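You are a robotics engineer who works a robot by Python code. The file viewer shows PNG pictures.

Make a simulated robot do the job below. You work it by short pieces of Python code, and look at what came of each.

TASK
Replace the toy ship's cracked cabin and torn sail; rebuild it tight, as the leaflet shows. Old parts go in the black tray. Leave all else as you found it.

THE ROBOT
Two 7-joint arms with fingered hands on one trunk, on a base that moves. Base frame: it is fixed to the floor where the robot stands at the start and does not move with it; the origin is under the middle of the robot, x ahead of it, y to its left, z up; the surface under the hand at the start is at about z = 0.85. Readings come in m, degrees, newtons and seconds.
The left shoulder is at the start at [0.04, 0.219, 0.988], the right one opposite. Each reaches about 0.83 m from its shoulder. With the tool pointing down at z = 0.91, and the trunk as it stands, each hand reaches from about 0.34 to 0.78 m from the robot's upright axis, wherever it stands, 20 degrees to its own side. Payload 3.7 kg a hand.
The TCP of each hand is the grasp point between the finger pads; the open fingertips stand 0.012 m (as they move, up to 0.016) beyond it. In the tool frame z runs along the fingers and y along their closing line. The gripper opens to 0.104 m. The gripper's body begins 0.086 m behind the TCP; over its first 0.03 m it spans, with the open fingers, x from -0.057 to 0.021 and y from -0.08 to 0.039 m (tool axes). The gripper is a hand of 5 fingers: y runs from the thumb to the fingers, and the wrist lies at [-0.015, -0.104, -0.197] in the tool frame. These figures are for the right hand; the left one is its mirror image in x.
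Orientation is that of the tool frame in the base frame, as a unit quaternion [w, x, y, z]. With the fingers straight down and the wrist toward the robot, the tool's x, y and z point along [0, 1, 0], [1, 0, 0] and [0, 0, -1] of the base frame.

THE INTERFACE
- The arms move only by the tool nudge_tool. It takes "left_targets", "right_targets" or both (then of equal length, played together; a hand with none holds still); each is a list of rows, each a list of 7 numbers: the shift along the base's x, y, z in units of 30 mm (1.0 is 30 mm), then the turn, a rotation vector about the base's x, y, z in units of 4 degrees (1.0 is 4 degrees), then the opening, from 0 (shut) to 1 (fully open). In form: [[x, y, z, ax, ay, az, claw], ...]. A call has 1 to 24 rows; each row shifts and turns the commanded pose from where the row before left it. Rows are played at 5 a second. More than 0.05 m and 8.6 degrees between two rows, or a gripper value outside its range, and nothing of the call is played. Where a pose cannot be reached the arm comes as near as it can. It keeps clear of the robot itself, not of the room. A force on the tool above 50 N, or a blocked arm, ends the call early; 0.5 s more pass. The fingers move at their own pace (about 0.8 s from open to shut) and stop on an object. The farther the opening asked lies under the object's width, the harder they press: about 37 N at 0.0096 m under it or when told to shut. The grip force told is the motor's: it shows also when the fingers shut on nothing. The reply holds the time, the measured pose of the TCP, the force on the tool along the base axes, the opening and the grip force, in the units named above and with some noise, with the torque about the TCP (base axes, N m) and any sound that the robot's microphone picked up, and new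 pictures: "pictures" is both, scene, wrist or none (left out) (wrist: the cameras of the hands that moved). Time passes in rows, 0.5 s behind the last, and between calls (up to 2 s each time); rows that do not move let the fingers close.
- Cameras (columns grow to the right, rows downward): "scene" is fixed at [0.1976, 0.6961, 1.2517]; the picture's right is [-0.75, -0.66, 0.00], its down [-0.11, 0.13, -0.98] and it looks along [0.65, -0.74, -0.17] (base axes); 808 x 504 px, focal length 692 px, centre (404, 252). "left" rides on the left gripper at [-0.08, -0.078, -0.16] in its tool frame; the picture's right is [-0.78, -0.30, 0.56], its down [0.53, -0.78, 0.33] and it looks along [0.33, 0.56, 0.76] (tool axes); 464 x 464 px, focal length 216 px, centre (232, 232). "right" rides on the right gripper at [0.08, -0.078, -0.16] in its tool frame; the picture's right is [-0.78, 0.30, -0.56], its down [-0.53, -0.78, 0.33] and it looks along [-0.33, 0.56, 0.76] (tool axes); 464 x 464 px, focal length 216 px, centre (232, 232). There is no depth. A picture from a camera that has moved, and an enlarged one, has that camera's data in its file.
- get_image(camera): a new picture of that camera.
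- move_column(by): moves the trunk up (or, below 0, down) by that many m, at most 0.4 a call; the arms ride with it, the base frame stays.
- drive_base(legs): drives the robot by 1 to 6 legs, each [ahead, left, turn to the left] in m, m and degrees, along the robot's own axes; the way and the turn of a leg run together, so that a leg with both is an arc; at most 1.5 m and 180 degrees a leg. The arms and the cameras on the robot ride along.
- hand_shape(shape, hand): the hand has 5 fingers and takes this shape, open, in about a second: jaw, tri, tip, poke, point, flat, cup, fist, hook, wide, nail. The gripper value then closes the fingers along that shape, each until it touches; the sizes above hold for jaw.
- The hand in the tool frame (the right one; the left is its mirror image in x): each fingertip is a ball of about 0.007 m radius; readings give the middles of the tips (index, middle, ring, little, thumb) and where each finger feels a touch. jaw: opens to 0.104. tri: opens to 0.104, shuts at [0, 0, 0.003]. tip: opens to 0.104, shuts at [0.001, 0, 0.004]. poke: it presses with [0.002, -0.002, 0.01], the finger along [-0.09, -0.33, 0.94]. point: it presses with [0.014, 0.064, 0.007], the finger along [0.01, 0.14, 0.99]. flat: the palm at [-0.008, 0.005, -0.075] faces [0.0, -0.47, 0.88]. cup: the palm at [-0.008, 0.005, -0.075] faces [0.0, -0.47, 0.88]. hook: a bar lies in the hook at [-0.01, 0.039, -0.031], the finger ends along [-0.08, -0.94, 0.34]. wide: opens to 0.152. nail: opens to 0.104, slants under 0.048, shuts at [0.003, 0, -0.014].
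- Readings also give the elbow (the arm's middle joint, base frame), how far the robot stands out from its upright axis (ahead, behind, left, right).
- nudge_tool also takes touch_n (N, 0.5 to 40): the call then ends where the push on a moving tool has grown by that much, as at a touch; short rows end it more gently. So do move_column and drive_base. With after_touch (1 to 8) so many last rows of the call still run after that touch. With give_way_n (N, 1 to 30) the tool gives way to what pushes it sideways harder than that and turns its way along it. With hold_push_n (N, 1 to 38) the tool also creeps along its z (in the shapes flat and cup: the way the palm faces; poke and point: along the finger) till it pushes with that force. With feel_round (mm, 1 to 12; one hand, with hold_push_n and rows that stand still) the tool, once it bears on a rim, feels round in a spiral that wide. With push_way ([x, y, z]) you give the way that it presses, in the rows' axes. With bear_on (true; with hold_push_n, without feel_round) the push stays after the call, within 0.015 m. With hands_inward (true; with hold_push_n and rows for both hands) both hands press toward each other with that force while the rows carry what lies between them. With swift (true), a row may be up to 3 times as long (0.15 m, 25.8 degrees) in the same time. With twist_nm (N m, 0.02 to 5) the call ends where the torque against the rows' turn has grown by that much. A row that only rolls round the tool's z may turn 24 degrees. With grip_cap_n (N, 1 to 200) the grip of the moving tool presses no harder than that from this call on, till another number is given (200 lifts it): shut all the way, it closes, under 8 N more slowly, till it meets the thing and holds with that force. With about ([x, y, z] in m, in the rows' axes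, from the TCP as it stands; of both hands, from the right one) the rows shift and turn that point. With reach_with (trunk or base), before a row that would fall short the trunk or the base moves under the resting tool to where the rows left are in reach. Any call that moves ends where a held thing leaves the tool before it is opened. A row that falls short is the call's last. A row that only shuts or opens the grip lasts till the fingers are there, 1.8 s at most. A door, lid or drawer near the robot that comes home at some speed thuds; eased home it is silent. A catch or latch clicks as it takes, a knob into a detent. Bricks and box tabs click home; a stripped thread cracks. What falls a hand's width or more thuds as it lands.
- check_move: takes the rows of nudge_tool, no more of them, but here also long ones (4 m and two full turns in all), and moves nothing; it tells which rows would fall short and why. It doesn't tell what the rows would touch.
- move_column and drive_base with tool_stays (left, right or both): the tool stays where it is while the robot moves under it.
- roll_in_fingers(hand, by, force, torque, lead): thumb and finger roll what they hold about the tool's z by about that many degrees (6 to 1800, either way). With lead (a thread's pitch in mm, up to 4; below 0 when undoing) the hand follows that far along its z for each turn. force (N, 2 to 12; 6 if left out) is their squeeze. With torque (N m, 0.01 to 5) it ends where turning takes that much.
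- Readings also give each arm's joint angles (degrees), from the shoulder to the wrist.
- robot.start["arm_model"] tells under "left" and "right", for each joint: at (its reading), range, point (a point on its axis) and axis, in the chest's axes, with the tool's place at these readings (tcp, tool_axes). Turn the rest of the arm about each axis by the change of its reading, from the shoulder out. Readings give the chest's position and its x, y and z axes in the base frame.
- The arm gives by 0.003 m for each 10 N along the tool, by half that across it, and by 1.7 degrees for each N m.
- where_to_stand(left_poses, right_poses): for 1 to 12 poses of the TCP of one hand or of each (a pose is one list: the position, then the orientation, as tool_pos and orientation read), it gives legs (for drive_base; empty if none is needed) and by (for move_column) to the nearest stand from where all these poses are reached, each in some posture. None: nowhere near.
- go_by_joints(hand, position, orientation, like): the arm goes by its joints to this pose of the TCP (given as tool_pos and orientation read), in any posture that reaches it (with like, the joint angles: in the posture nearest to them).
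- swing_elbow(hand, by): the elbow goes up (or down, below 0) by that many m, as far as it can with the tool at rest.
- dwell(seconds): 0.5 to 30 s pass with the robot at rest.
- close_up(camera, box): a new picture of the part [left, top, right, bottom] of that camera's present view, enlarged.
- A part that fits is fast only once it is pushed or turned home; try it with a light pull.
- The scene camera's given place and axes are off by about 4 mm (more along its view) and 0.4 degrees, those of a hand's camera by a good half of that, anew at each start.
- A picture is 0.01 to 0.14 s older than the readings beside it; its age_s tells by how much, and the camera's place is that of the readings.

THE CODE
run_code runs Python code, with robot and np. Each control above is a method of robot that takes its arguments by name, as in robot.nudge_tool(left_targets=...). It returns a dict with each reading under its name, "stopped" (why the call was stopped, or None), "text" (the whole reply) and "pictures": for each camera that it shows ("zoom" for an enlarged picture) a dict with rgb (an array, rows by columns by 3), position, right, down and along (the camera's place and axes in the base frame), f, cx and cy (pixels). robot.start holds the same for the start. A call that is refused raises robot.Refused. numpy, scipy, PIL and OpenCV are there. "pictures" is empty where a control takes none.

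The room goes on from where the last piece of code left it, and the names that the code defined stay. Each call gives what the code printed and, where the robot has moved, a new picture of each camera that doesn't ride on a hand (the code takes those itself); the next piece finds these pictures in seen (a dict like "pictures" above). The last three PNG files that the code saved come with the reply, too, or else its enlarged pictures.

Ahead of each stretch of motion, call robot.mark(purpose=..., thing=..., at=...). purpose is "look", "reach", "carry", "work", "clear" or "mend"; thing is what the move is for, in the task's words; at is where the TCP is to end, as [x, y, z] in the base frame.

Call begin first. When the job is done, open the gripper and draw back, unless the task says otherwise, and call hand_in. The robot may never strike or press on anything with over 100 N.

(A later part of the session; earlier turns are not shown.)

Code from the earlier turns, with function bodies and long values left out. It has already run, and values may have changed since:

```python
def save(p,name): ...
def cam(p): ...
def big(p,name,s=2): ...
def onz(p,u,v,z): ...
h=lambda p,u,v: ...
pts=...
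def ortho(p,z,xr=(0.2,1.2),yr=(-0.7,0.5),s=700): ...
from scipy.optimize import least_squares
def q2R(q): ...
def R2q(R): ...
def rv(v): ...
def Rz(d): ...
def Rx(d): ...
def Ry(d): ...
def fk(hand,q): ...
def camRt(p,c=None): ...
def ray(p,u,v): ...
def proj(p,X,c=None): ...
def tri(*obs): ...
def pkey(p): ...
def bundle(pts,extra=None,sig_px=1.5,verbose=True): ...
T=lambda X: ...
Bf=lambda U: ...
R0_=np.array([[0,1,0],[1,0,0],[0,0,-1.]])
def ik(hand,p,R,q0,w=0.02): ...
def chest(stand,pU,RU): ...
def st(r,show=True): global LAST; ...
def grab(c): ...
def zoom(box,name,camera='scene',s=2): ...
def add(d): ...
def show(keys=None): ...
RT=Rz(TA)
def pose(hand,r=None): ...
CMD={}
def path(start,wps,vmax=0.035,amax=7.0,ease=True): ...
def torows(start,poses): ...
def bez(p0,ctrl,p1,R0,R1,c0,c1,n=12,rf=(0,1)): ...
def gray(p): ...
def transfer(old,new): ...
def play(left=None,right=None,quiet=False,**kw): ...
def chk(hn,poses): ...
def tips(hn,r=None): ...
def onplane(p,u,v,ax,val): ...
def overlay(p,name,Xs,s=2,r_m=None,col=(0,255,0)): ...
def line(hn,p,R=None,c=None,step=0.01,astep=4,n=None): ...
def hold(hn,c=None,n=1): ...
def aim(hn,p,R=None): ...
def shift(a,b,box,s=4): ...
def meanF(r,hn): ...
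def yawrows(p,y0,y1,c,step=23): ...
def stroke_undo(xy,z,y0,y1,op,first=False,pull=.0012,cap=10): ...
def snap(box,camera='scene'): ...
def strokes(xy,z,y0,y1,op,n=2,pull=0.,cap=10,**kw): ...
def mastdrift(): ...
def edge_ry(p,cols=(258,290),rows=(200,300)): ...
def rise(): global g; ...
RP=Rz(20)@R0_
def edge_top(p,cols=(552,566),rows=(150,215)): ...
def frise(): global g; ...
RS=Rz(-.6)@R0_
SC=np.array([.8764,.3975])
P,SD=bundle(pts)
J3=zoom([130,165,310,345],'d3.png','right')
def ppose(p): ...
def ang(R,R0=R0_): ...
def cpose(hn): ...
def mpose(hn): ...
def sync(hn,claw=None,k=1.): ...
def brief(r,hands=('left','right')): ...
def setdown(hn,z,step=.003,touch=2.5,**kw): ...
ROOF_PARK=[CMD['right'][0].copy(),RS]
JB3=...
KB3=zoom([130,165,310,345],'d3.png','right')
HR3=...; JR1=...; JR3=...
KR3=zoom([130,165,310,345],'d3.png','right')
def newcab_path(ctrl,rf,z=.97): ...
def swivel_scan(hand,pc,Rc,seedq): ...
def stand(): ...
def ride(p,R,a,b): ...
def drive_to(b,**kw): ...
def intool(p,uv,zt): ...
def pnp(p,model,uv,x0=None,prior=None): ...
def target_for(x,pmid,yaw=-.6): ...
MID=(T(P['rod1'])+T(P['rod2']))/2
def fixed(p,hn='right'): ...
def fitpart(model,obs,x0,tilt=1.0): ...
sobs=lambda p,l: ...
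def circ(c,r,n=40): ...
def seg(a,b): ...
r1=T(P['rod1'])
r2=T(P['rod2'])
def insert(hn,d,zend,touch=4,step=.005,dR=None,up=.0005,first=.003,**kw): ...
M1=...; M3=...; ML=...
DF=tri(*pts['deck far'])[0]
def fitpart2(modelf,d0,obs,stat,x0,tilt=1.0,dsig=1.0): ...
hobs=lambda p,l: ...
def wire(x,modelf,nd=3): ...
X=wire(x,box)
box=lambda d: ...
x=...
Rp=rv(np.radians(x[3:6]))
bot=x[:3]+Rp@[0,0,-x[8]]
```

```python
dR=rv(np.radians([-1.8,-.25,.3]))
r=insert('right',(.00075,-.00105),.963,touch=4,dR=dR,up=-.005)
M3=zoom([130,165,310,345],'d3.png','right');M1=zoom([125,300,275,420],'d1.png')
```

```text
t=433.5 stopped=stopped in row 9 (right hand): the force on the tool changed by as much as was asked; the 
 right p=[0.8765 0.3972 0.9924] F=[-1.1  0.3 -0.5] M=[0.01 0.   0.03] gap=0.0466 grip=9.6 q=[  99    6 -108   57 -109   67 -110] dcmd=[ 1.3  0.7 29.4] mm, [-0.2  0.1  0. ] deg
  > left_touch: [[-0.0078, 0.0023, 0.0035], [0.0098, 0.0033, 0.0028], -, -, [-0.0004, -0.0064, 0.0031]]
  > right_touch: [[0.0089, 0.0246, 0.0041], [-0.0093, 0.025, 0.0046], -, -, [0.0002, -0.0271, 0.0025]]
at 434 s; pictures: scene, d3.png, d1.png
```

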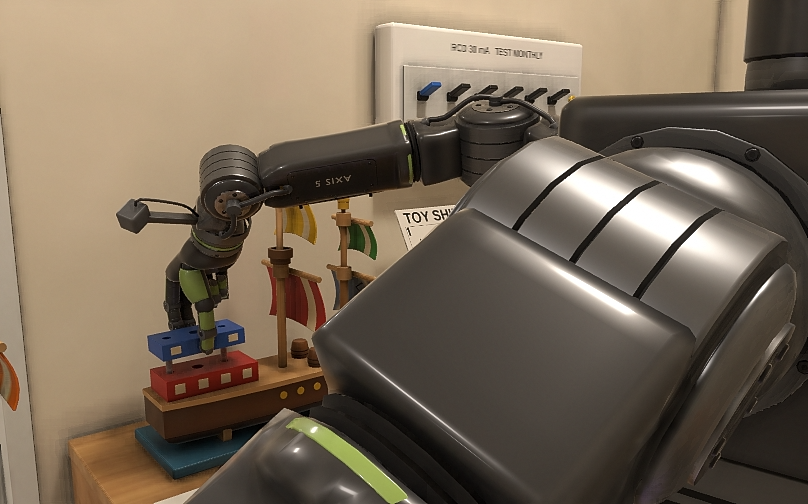

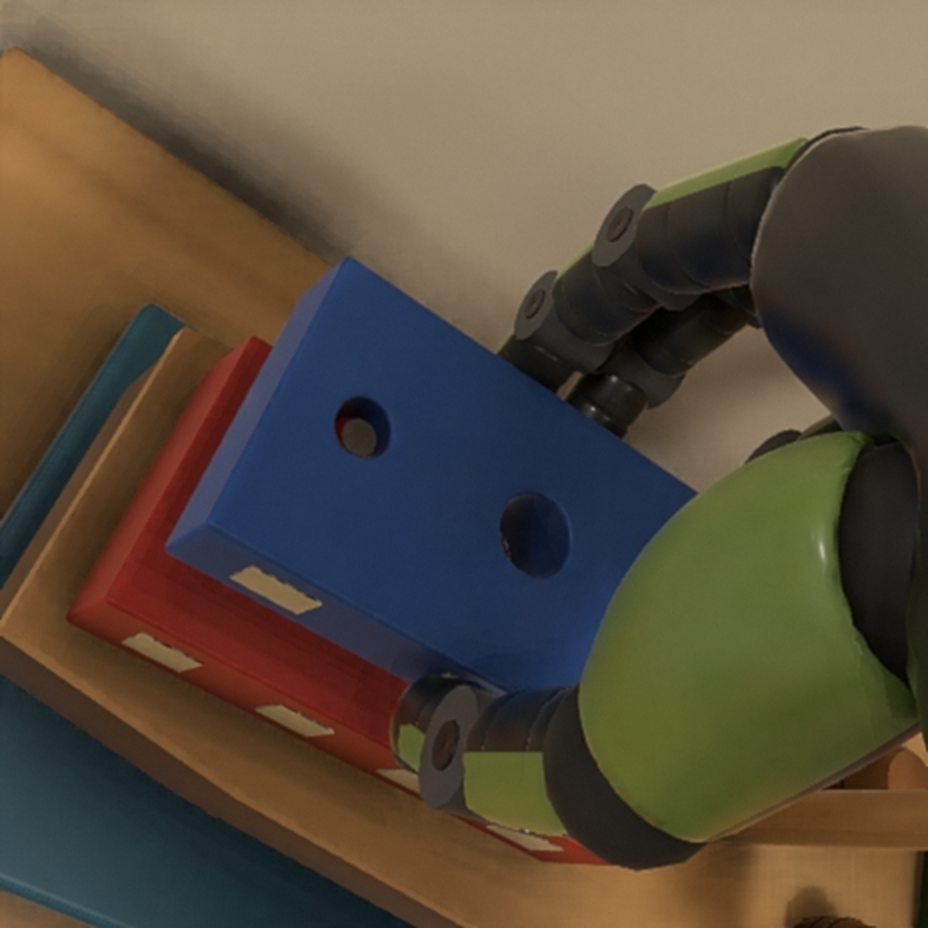

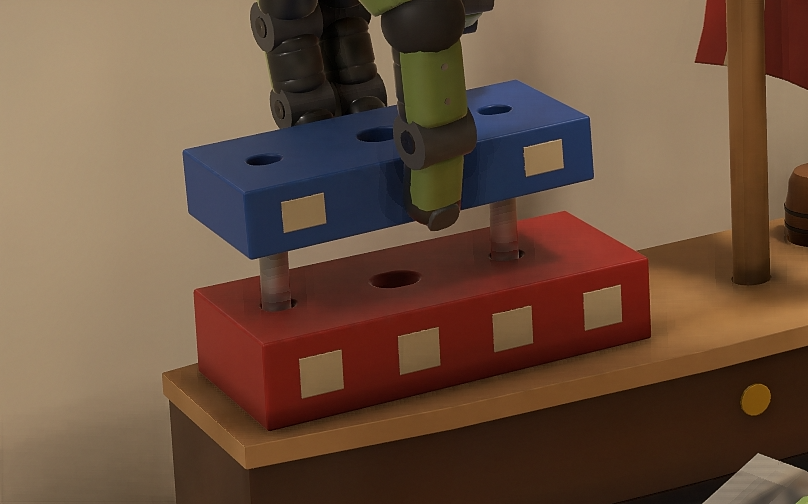

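```python
x=fitpart2(box,[49.4,25.5,19.2,53.8],hobs(M3,[(0,363,427),(1,535,534),(3,347,257),(4,210,526),(5,165,549)])+sobs(M1,[(0,264,160),(2,494,109),(3,183,150),(4,244,191),(5,251,260),(6,189,212),(7,590,116),(8,594,178),(9,515,80)]),
  [(M3,DF,92,164,.8)],[.876,.397,1.0],dsig=.3,tilt=5)
Rp=rv(np.radians(x[3:6]))
for s in(35,-35):
    for dz in(-4,-19): print(s,dz,(x[:3]+Rp@[0,s,dz])-np.r_[(r1 if s>0 else r2)[:2]*1000,0])
print(ang(CMD['right'][1]),LAST['right_fingertips'])
```

```text
pose [ 878.02  398.04 1001.06   -1.58    0.03   -0.27] sizes [49.5 25.5 19.3 53.7] shifts [ 0.1 -1.   0. ] res 1.6 0.67 sd [0.41 0.21 0.18 0.14 0.29 0.21]
35 -4 [  1.7749   0.425  996.0935]
35 -19 [  1.7653   0.0119 981.0992]
-35 -4 [  1.9723  -0.0341 998.0212]
-35 -19 [  1.9627  -0.4471 983.0269]
[-1.8  -0.22 -0.32] [[0.009, 0.0291, 0.0041], [-0.0084, 0.0306, 0.0044], [-0.0251, -0.005, -0.0645], [-0.0375, -0.0056, -0.0696], [-0.0008, -0.0317, 0.003]]
at 434 s; pictures: none, as the robot has not moved
```

```python
sync('right',k=.6)
r=insert('right',(-.0014,0),.963,touch=5,dR=Rx(1.3),up=0)
M3=zoom([130,165,310,345],'d3.png','right');M1=zoom([125,300,275,420],'d1.png')
```

```text
t=436.1 stopped=stopped in row 9 (right hand): the force on the tool changed by as much as was asked; the 
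 right p=[0.8751 0.3965 0.9664] F=[1.6 0.5 1. ] M=[-0.01  0.02  0.  ] gap=0.0459 grip=9.5 q=[  97    7 -109   59 -111   64 -106] dcmd=[ 0.5 -0.5  3.4] mm, [ 0.  -0.2  0.1] deg
  > left_touch: [[-0.0085, 0.0016, 0.0042], [0.0105, 0.0025, 0.0025], -, -, [-0.0003, -0.007, 0.0029]]
  > right_touch: [[0.0091, 0.0263, 0.0039], [-0.0097, 0.0251, 0.004], -, -, [-0.0011, -0.0258, 0.0026]]
at 436 s; pictures: scene, d3.png, d1.png
```

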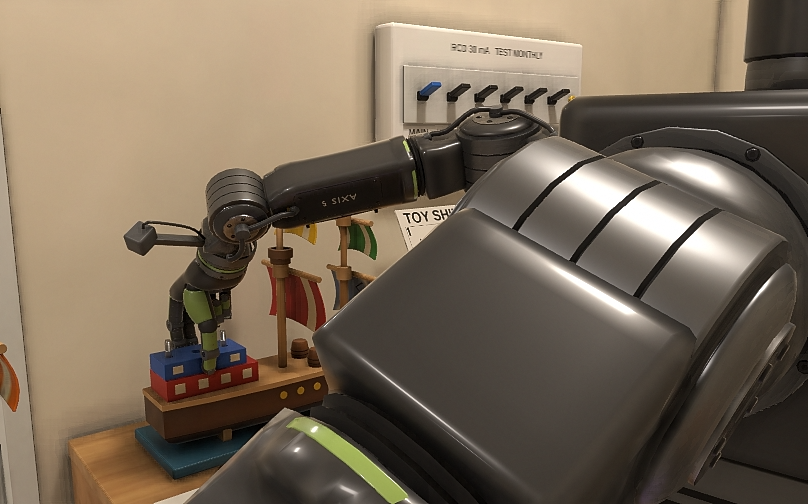

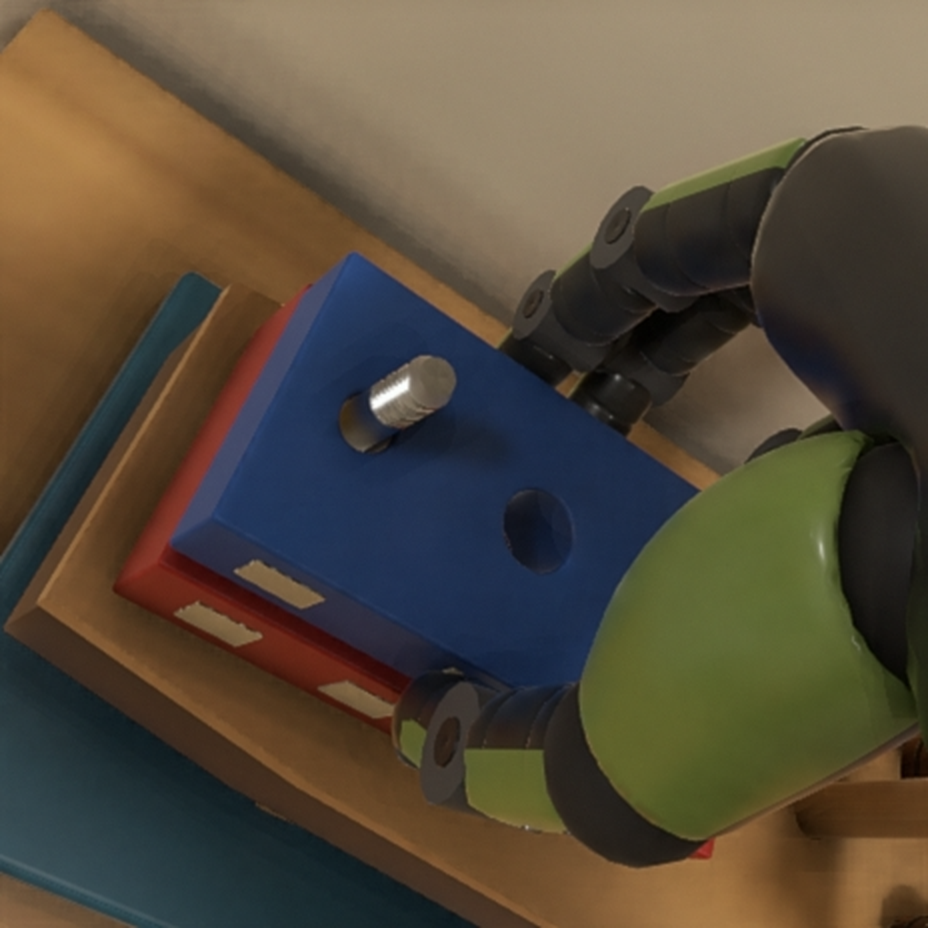

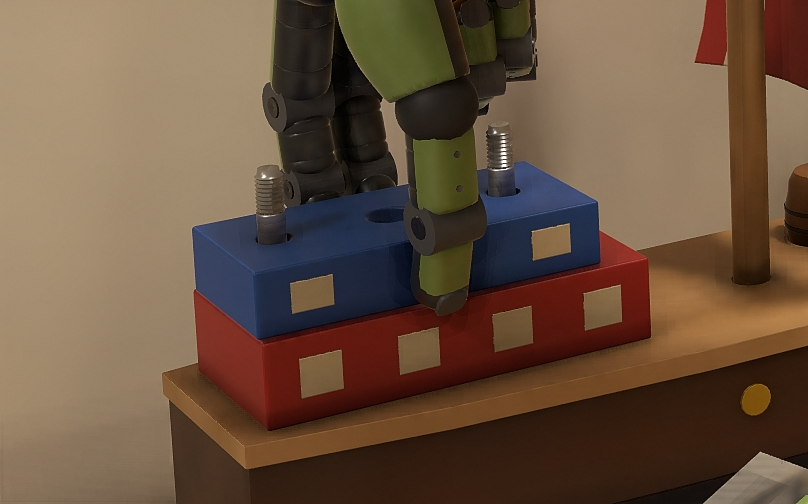

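```python
p0=CMD['right'][0]+[0.0006,.0010,.0003];R1=CMD['right'][1]
r=play(None,[(p0,R1,0.),(p0,R1,0.),(p0+[0,0,.0005],R1,.62)],quiet=True)
M1=zoom([125,300,275,420],'d1.png');M3=zoom([130,165,310,345],'d2.png','right')
rp=ROOF_PARK[0].copy()
robot.mark(purpose='reach',thing='white cabin roof',at=[float(x) for x in Bf(rp)])
w=[(p0+[0,0,.014],R1,.64),(p0+[0,0,.04],R1,.66)]
s0=w[-1]
w+=path(s0,bez(s0[0],[s0[0]+[-.01,0,.04],[.745,.44,1.04],[*rp[:2],.96]],[*rp[:2],.885],R1,RS,.66,.69,n=24),vmax=.035)
r=play(None,w);sync('right',k=.5)
Q3=zoom([130,165,310,345],'d3.png','right')
```

```text
t=440.4 stopped=None
 right p=[0.736  0.4457 0.8861] F=[ 0.2 -0.6  0.1] M=[ 0.02 -0.01 -0.03] gap=0.0718 grip=0.1 q=[  94    3 -114   83 -123   72  -75] dcmd=[1.1 0.1 1.1] mm, [-0.2 -0.1  0.2] deg
  > left_touch: [[-0.0088, 0.0022, 0.0042], [0.0098, 0.0034, 0.0024], -, -, [0.0, -0.0057, 0.0032]]
at 440 s; pictures: scene, d1.png, d2.png, d3.png
```

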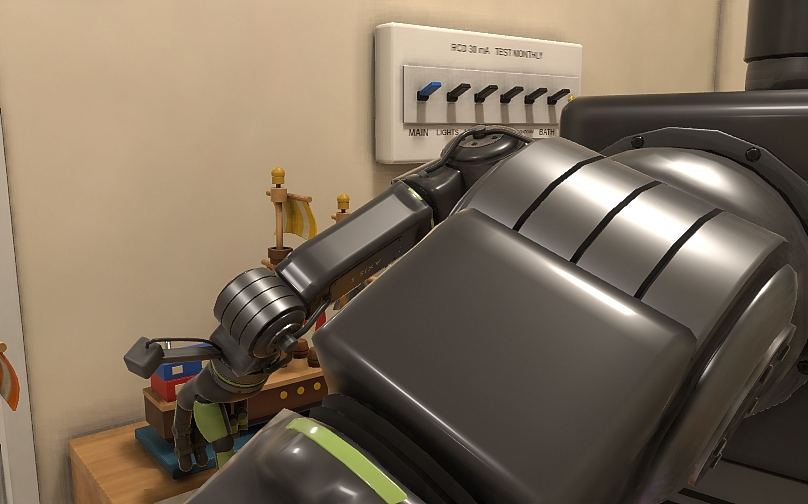

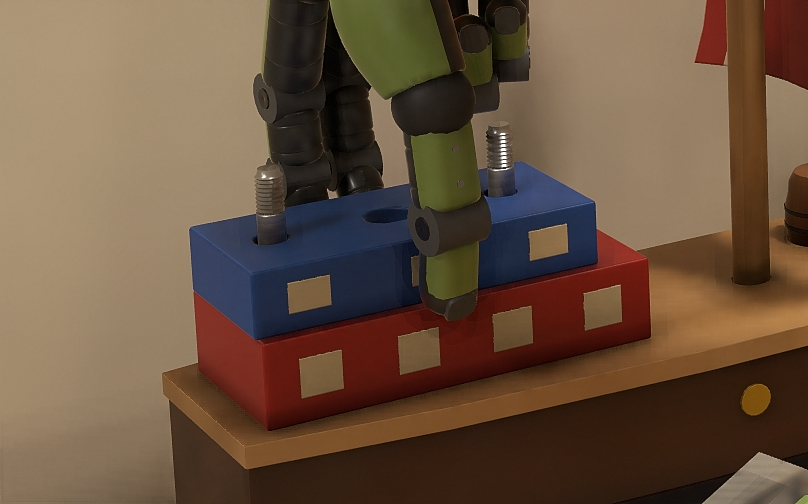

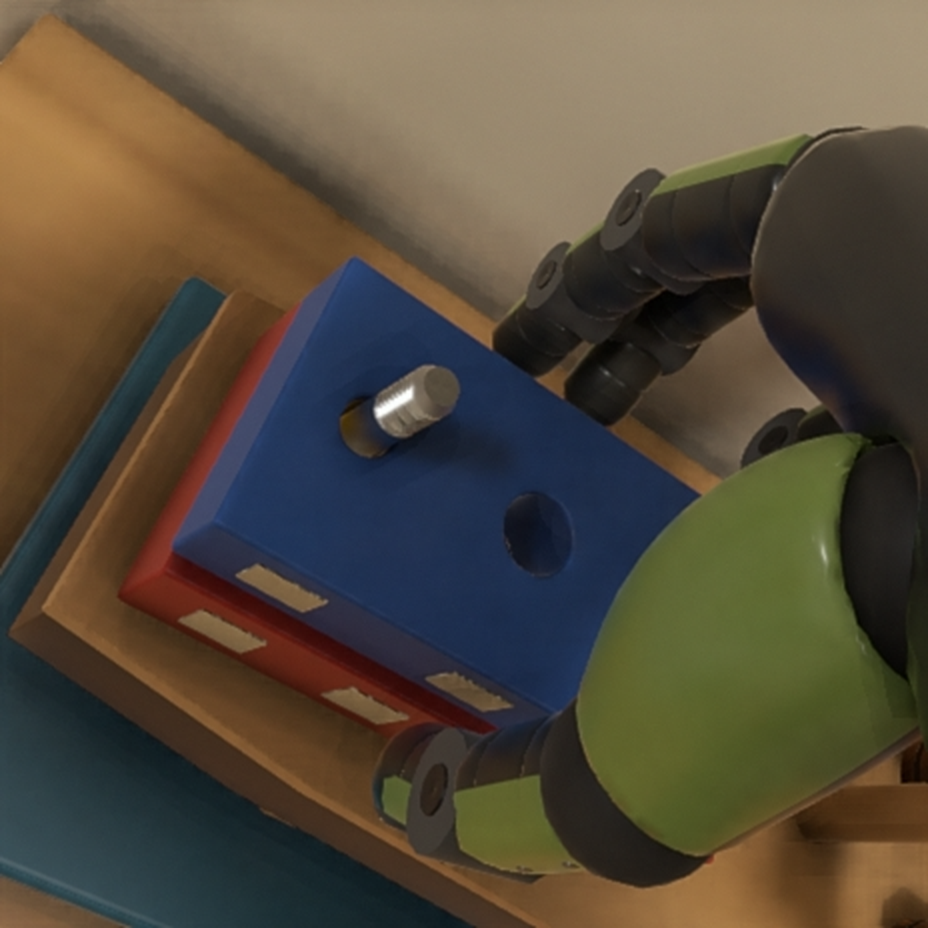

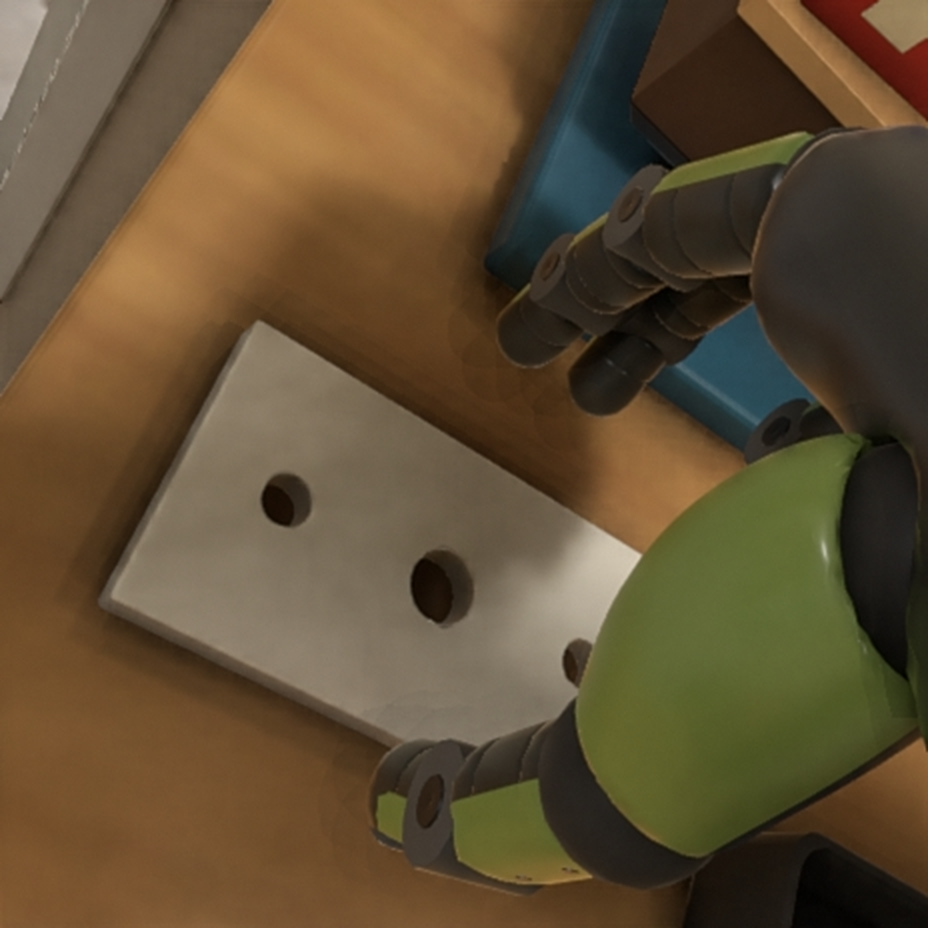

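```python
print(T(onz(Q3,442/2,588/2,.8615)),T(onz(Q3,286/2,500/2,.8615)))
pg=np.array([rp[0]+.0003,rp[1]-.0003,.8622])
w=line('right',pg,RS,.66,step=.008);w+=[w[-1],(pg,RS,0.)]
r=play(None,w,grip_cap_n=9)
robot.mark(purpose='carry',thing='white cabin roof: onto the rods',at=[float(x) for x in Bf([*SC,.987])])
s0=CMD['right'];pt=np.array([.8762,.3976,1.0145])
w=path(s0,bez(s0[0],[s0[0]+[0,0,.13],[.79,.42,1.055],[.86,.40,1.04]],pt,RS,RS,0,0,n=30),vmax=.028)
if not r['stopped'] and chk('right',w):
    r=play(None,w);sync('right',k=.5)
    M3=zoom([130,165,310,345],'d3.png','right');M1=zoom([125,300,275,420],'d1.png');ML=zoom([262,272,342,352],'d2.png','left')
```

```text
[0.7338 0.4437 0.8615] [0.7338 0.4783 0.8615]
t=442.6 stopped=None
 right p=[0.735  0.4453 0.8625] F=[0.8 0.1 0.2] M=[-0.01 -0.   -0.04] gap=0.0545 grip=9.1 q=[  91    3 -116   82 -125   70  -74] dcmd=[-0.2 -0.1  0.3] mm, [0.  0.  0.1] deg
  > left_mean force: [0.22, 0.07, 0.01]
  > left_touch: [[-0.0082, 0.0021, 0.004], [0.01, 0.003, 0.0033], -, -, [-0.0002, -0.005, 0.0025]]
  > right_mean force: [0.1, -0.18, 0.74]
  > right_touch: [[0.0083, 0.0285, 0.0043], [-0.0105, 0.0288, 0.005], -, -, [-0.0001, -0.0301, 0.0035]]
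right 12 rows: every row is in reach
t=445.5 stopped=None
 right p=[0.8745 0.3976 1.0129] F=[-0.5 -0.1  0.5] M=[-0.01 -0.02 -0.01] gap=0.0520 grip=9.2 q=[ 101    8 -106   59 -108   67 -110] dcmd=[-1.7 -0.  -1.6] mm, [0.1 0.1 0.1] deg
  > left_touch: [[-0.0079, 0.0019, 0.0041], [0.01, 0.0036, 0.0026], -, -, [0.0, -0.0059, 0.0029]]
  > right_touch: [[0.0087, 0.0279, 0.0041], [-0.0083, 0.0293, 0.0041], -, -, [0.0001, -0.0281, 0.003]]
at 445 s; pictures: scene, d3.png, d1.png, d2.png
```

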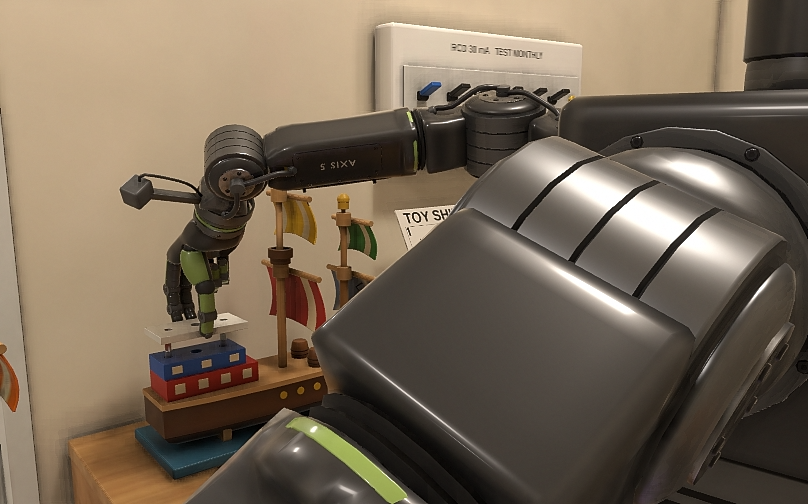

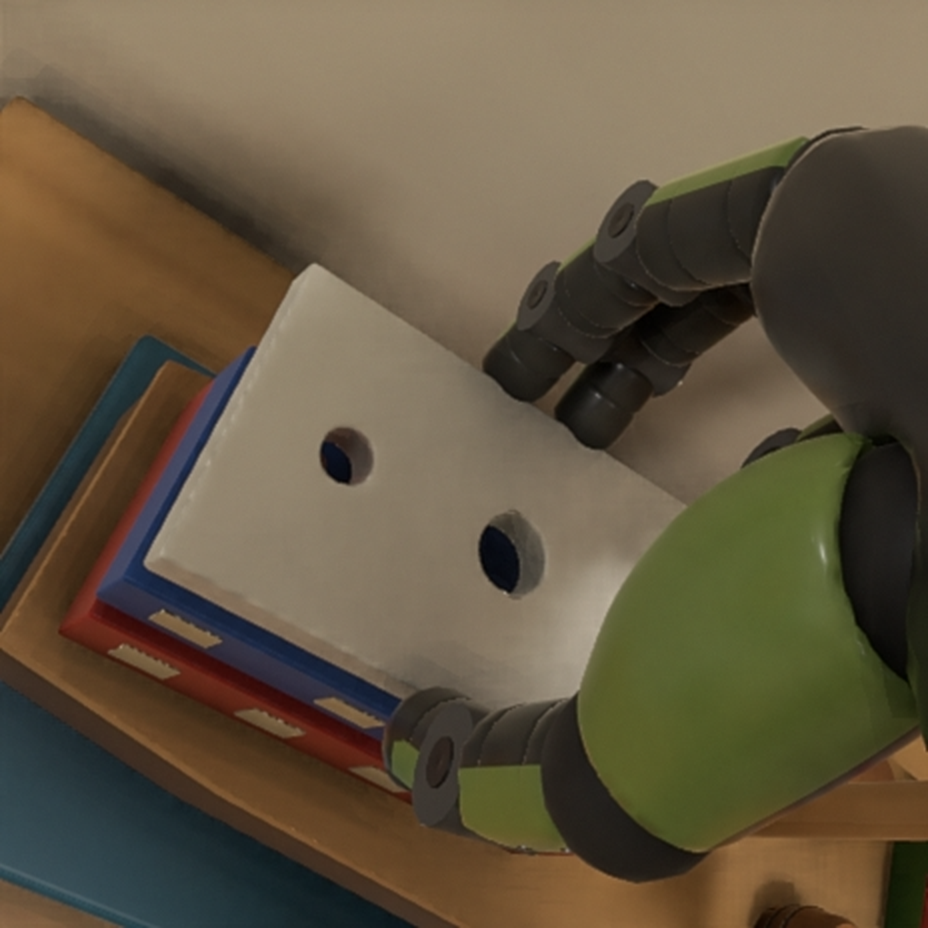

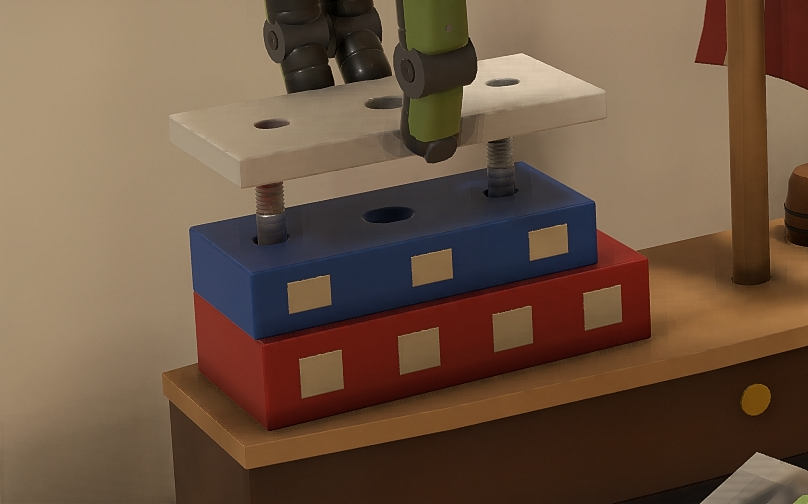

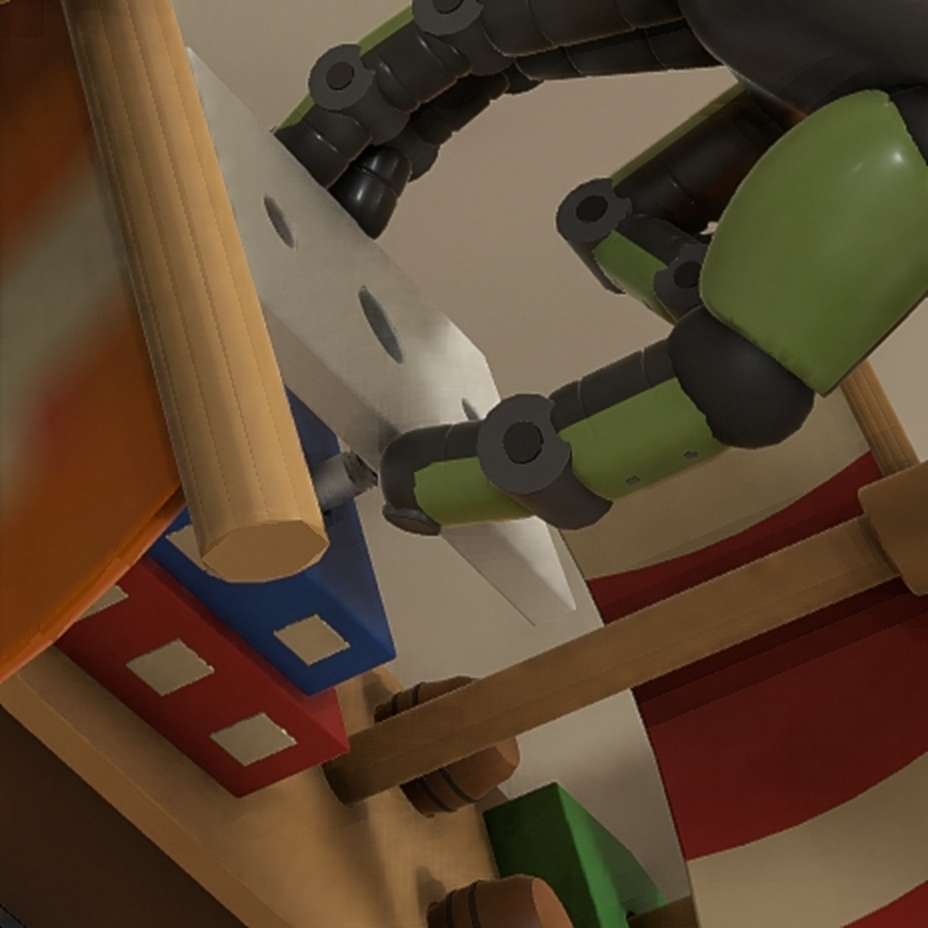

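```python
x=fitpart2(box,[54,28.7,9,54.5],hobs(M3,[(0,346,456),(1,512,554),(3,314,263),(5,143,565)])+sobs(M1,[(0,272,124),(2,502,82),(3,169,114),(4,239,161),(5,242,189),(7,606,90),(8,607,118),(9,524,53)])
  +hobs(ML,[(0,280,222),(1,381,324),(3,190,47),(7,576,606)]),
  [(M3,DF,83,181,.8),(ML,P['rod2']+[0,0,0],204,224.5,3)],[.876,.397,1.01],dsig=1.5,tilt=3)
Rp=rv(np.radians(x[3:6]))
for s in(35,-35): print(s,(x[:3]+Rp@[0,s,-9])-np.r_[(r1 if s>0 else r2)[:2]*1000,0])
```

```text
pose [ 876.38  395.66 1010.5    -0.09    0.38   -0.16] sizes [54.5 28.5  8.4 54.8] shifts [ 1.  -0.1  0.1  0.2  0.   0.6] res 1.6 0.51 sd [0.39 0.22 0.17 0.13 0.27 0.19]
35 [   0.0171   -1.8428 1001.446 ]
-35 [   0.3487   -2.3289 1001.5564]
at 445 s; pictures: none, as the robot has not moved
```

```python
r=insert('right',(-.0002,.0021),.984,touch=4,dR=Rz(-.25),up=0,first=.002,step=.004)
M3=zoom([130,165,310,345],'d3.png','right');M1=zoom([125,280,255,380],'d1.png')
```

```text
t=448.3 stopped=stopped in row 10 (right hand): the force on the tool changed by as much as was asked; the
 right p=[0.8757 0.398  0.9868] F=[ 0.4 -0.   1.4] M=[ 0.02  0.   -0.02] gap=0.0512 grip=8.8 q=[  98    7 -107   58 -110   65 -108] dcmd=[ 0.6 -1.7  2.8] mm, [ 0.  -0.1  0.2] deg
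  > left_touch: [[-0.0082, 0.0034, 0.0041], [0.0102, 0.0031, 0.0032], -, -, [-0.0007, -0.0057, 0.0029]]
  > right_touch: [[0.0093, 0.028, 0.0045], [-0.0085, 0.0281, 0.0038], -, -, [0.0005, -0.0302, 0.0029]]
at 448 s; pictures: scene, d3.png, d1.png
```

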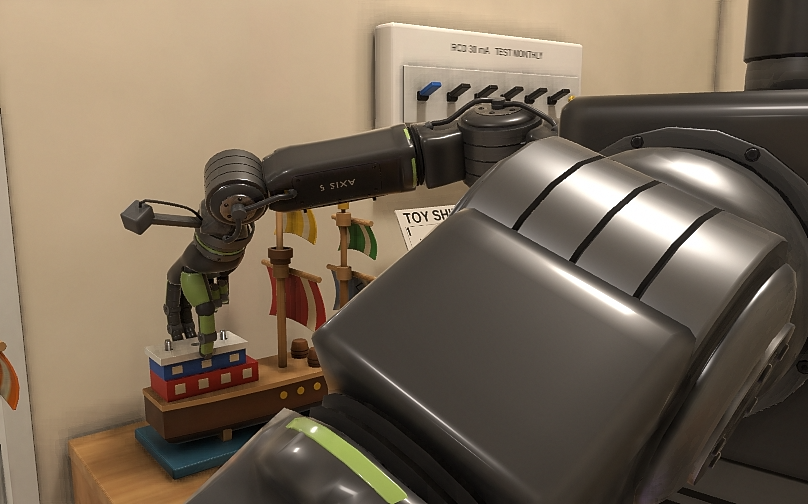

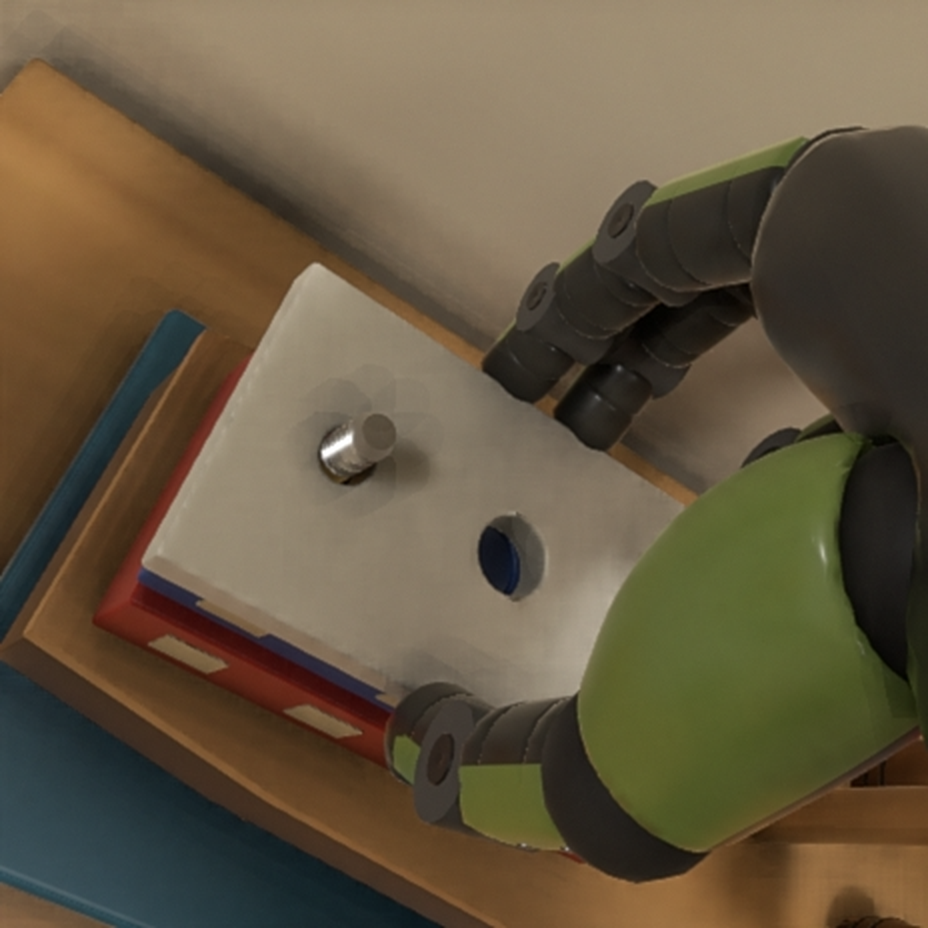

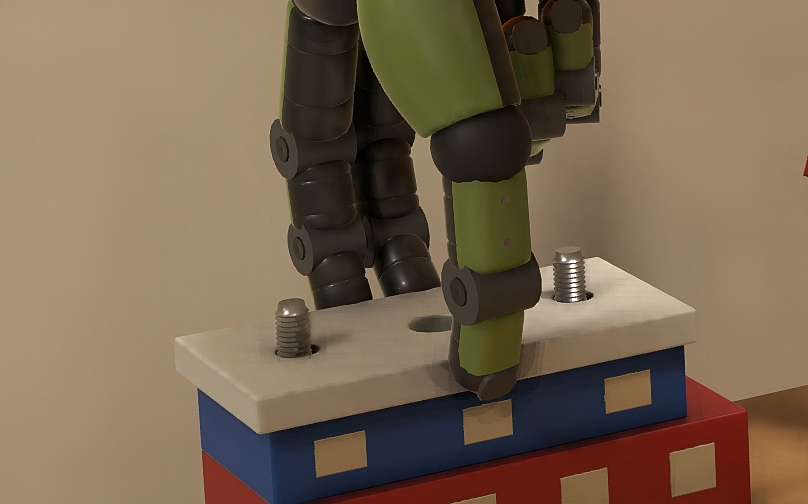

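```python
p0=CMD['right'][0]+[0.0001,.0012,.0004];R1=CMD['right'][1]
r=play(None,[(p0,R1,0.),(p0,R1,0.),(p0+[0,0,.0005],R1,.68)],quiet=True)
M1=zoom([125,280,255,380],'d1.png')
fp=np.array([.6355,.409,.872])
robot.mark(purpose='reach',thing='funnel',at=[float(x) for x in Bf(fp)])
w=[(p0+[0,0,.014],R1,.70),(p0+[0,0,.03],R1,.72)]
s0=w[-1]
w+=path(s0,bez(s0[0],[s0[0]+[-.03,0,.03],[.67,.41,1.04],[*fp[:2],.97]],[*fp[:2],.905],R1,RP,.72,1.,n=24,rf=(.3,.9)),vmax=.035)
if chk('right',w):
    r=play(None,w);sync('right',k=.5)
    r=st(robot.hand_shape(shape='tip',hand='right'),False);CMD['right'][2]=1.
    Q3=zoom([100,165,310,375],'d3.png','right');SREF=zoom([125,280,255,380],'d2.png')
```

```text
right 13 rows: every row is in reach
t=453.0 stopped=None
 right p=[0.6351 0.4072 0.906 ] F=[-0.6  0.7  0.1] M=[-0.01  0.01  0.03] gap=0.0969 grip=0.0 q=[  97   15 -114  114 -132   72  -75] dcmd=[-0.4 -1.8  1. ] mm, [ 0.1 -0.2 -0.2] deg
  > left_touch: [[-0.008, 0.0021, 0.0034], [0.0088, 0.0033, 0.0028], -, -, [-0.0007, -0.006, 0.0033]]
at 455 s; pictures: scene, d1.png, d3.png, d2.png
```

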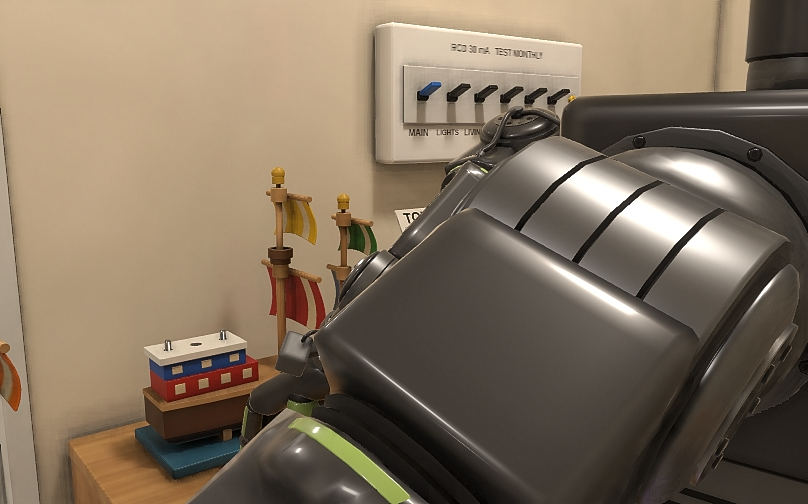

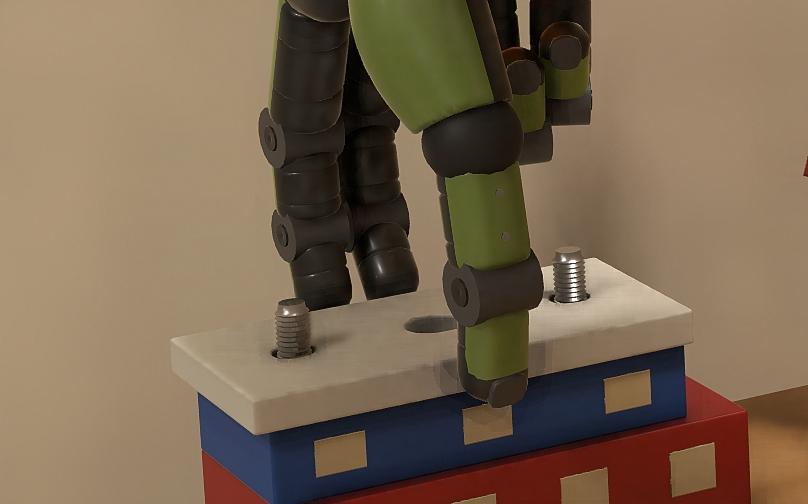

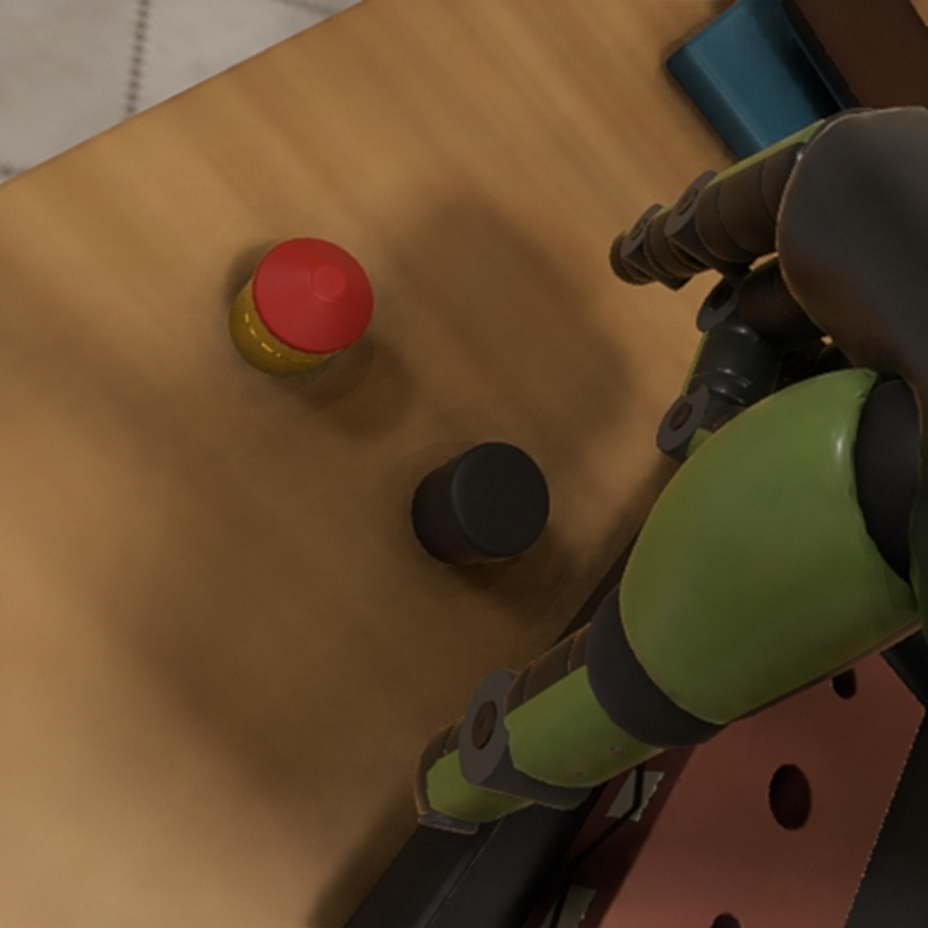

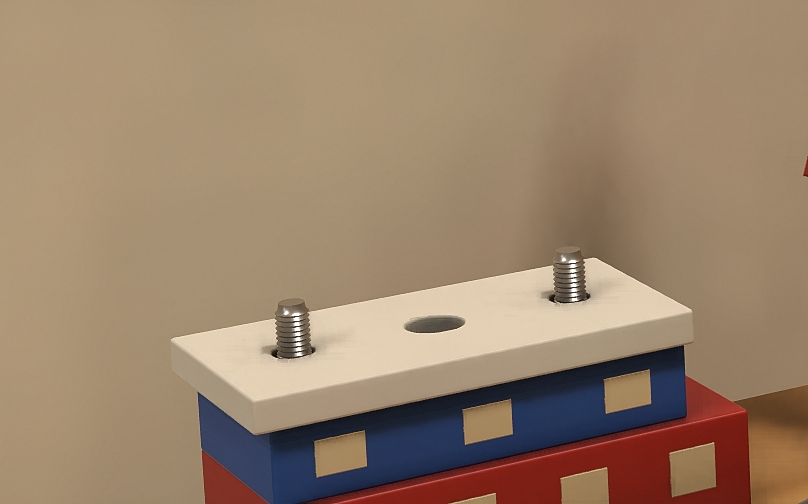

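```python
fz=T(onz(Q3,250,250,.8763));lz=T(onz(Q3,328/2,283/2,.885));d=CMD['right'][0]-ppose(Q3)[0];print(fz,lz,d)
fp=np.array([*(fz+d)[:2],.872])+RP@[0,.0007,0];LP=(lz+d)[:2].copy();print(fp,LP)
w=line('right',fp+[0,0,.016],RP,.42,n=3)+[(fp+[0,0,.006],RP,.38),(fp,RP,.36),(fp,RP,.36),(fp,RP,0.)]
r=play(None,w,grip_cap_n=10)
robot.mark(purpose='carry',thing='funnel: onto the bow-side rod',at=[float(x) for x in Bf([*r2[:2],1.009])])
s0=CMD['right'];pt=np.array([r2[0]+.0006,r2[1]+.0006,1.0225]);RF=Rz(12)@R0_
w=path(s0,bez(s0[0],[s0[0]+[0,0,.13],[.74,.42,1.06],[.87,.40,1.06]],pt,RP,RF,0,0,n=30,rf=(.1,.7)),vmax=.032)
print(np.array([x[0] for x in w]))
if not r['stopped'] and chk('right',w):
    r=play(None,w);sync('right',k=.5)
    M3=zoom([170,195,310,335],'d3.png','right');M1=zoom([125,280,255,380],'d1.png');ML=zoom([262,272,342,352],'d2.png','left')
```

```text
[0.6341 0.406  0.8763] [0.6326 0.4673 0.885 ] [ 0.0011  0.0006 -0.0001]
[0.6359 0.4069 0.872 ] [0.6337 0.4679]
t=459.5 stopped=None
 right p=[0.6361 0.4066 0.8733] F=[-0.5  0.2  0. ] M=[0.03 0.02 0.01] gap=0.0233 grip=9.5 q=[  93   14 -117  112 -137   71  -73] dcmd=[ 0.2 -0.3  1.3] mm, [ 0.1 -0.3 -0.2] deg
  > left_mean force: [-0.06, -0.39, -0.43]
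  > left_touch: [[-0.0089, 0.0021, 0.004], [0.0096, 0.0028, 0.0033], -, -, [0.0001, -0.0065, 0.0028]]
  > right_mean force: [-0.01, 0.09, -0.01]
  > right_touch: [[0.0002, 0.0113, 0.0041], -, -, -, [-0.0007, -0.0152, 0.003]]
[[0.6365 0.407  0.8874]
 [0.6408 0.4074 0.915 ]
 [0.6495 0.4081 0.9415]
 [0.6628 0.4089 0.9661]
 [0.6804 0.4094 0.9878]
 [0.7014 0.4095 1.0061]
 [0.7251 0.4088 1.0209]
 [0.7507 0.4072 1.0322]
 [0.7774 0.4043 1.04  ]
 [0.8046 0.3999 1.0443]
 [0.8318 0.3933 1.0447]
 [0.8573 0.3832 1.0398]
 [0.8729 0.3711 1.0298]
 [0.8765 0.3636 1.0225]]
right 14 rows: every row is in reach
t=462.8 stopped=None
 right p=[0.8755 0.3648 1.0225] F=[-0.  -0.3 -0.6] M=[-0.03 -0.01  0.02] gap=0.0220 grip=10.2 q=[ 102   17 -105   67 -105   61 -123] dcmd=[-1.   1.2 -0. ] mm, [0.3 0.2 0.1] deg
  > left_touch: [[-0.0083, 0.0026, 0.0044], [0.0078, 0.0033, 0.0033], -, -, [0.0001, -0.0058, 0.0032]]
  > right_touch: [[0.0005, 0.0113, 0.0035], -, -, -, [0.0003, -0.015, 0.0031]]
at 463 s; pictures: scene, d3.png, d1.png, d2.png
```

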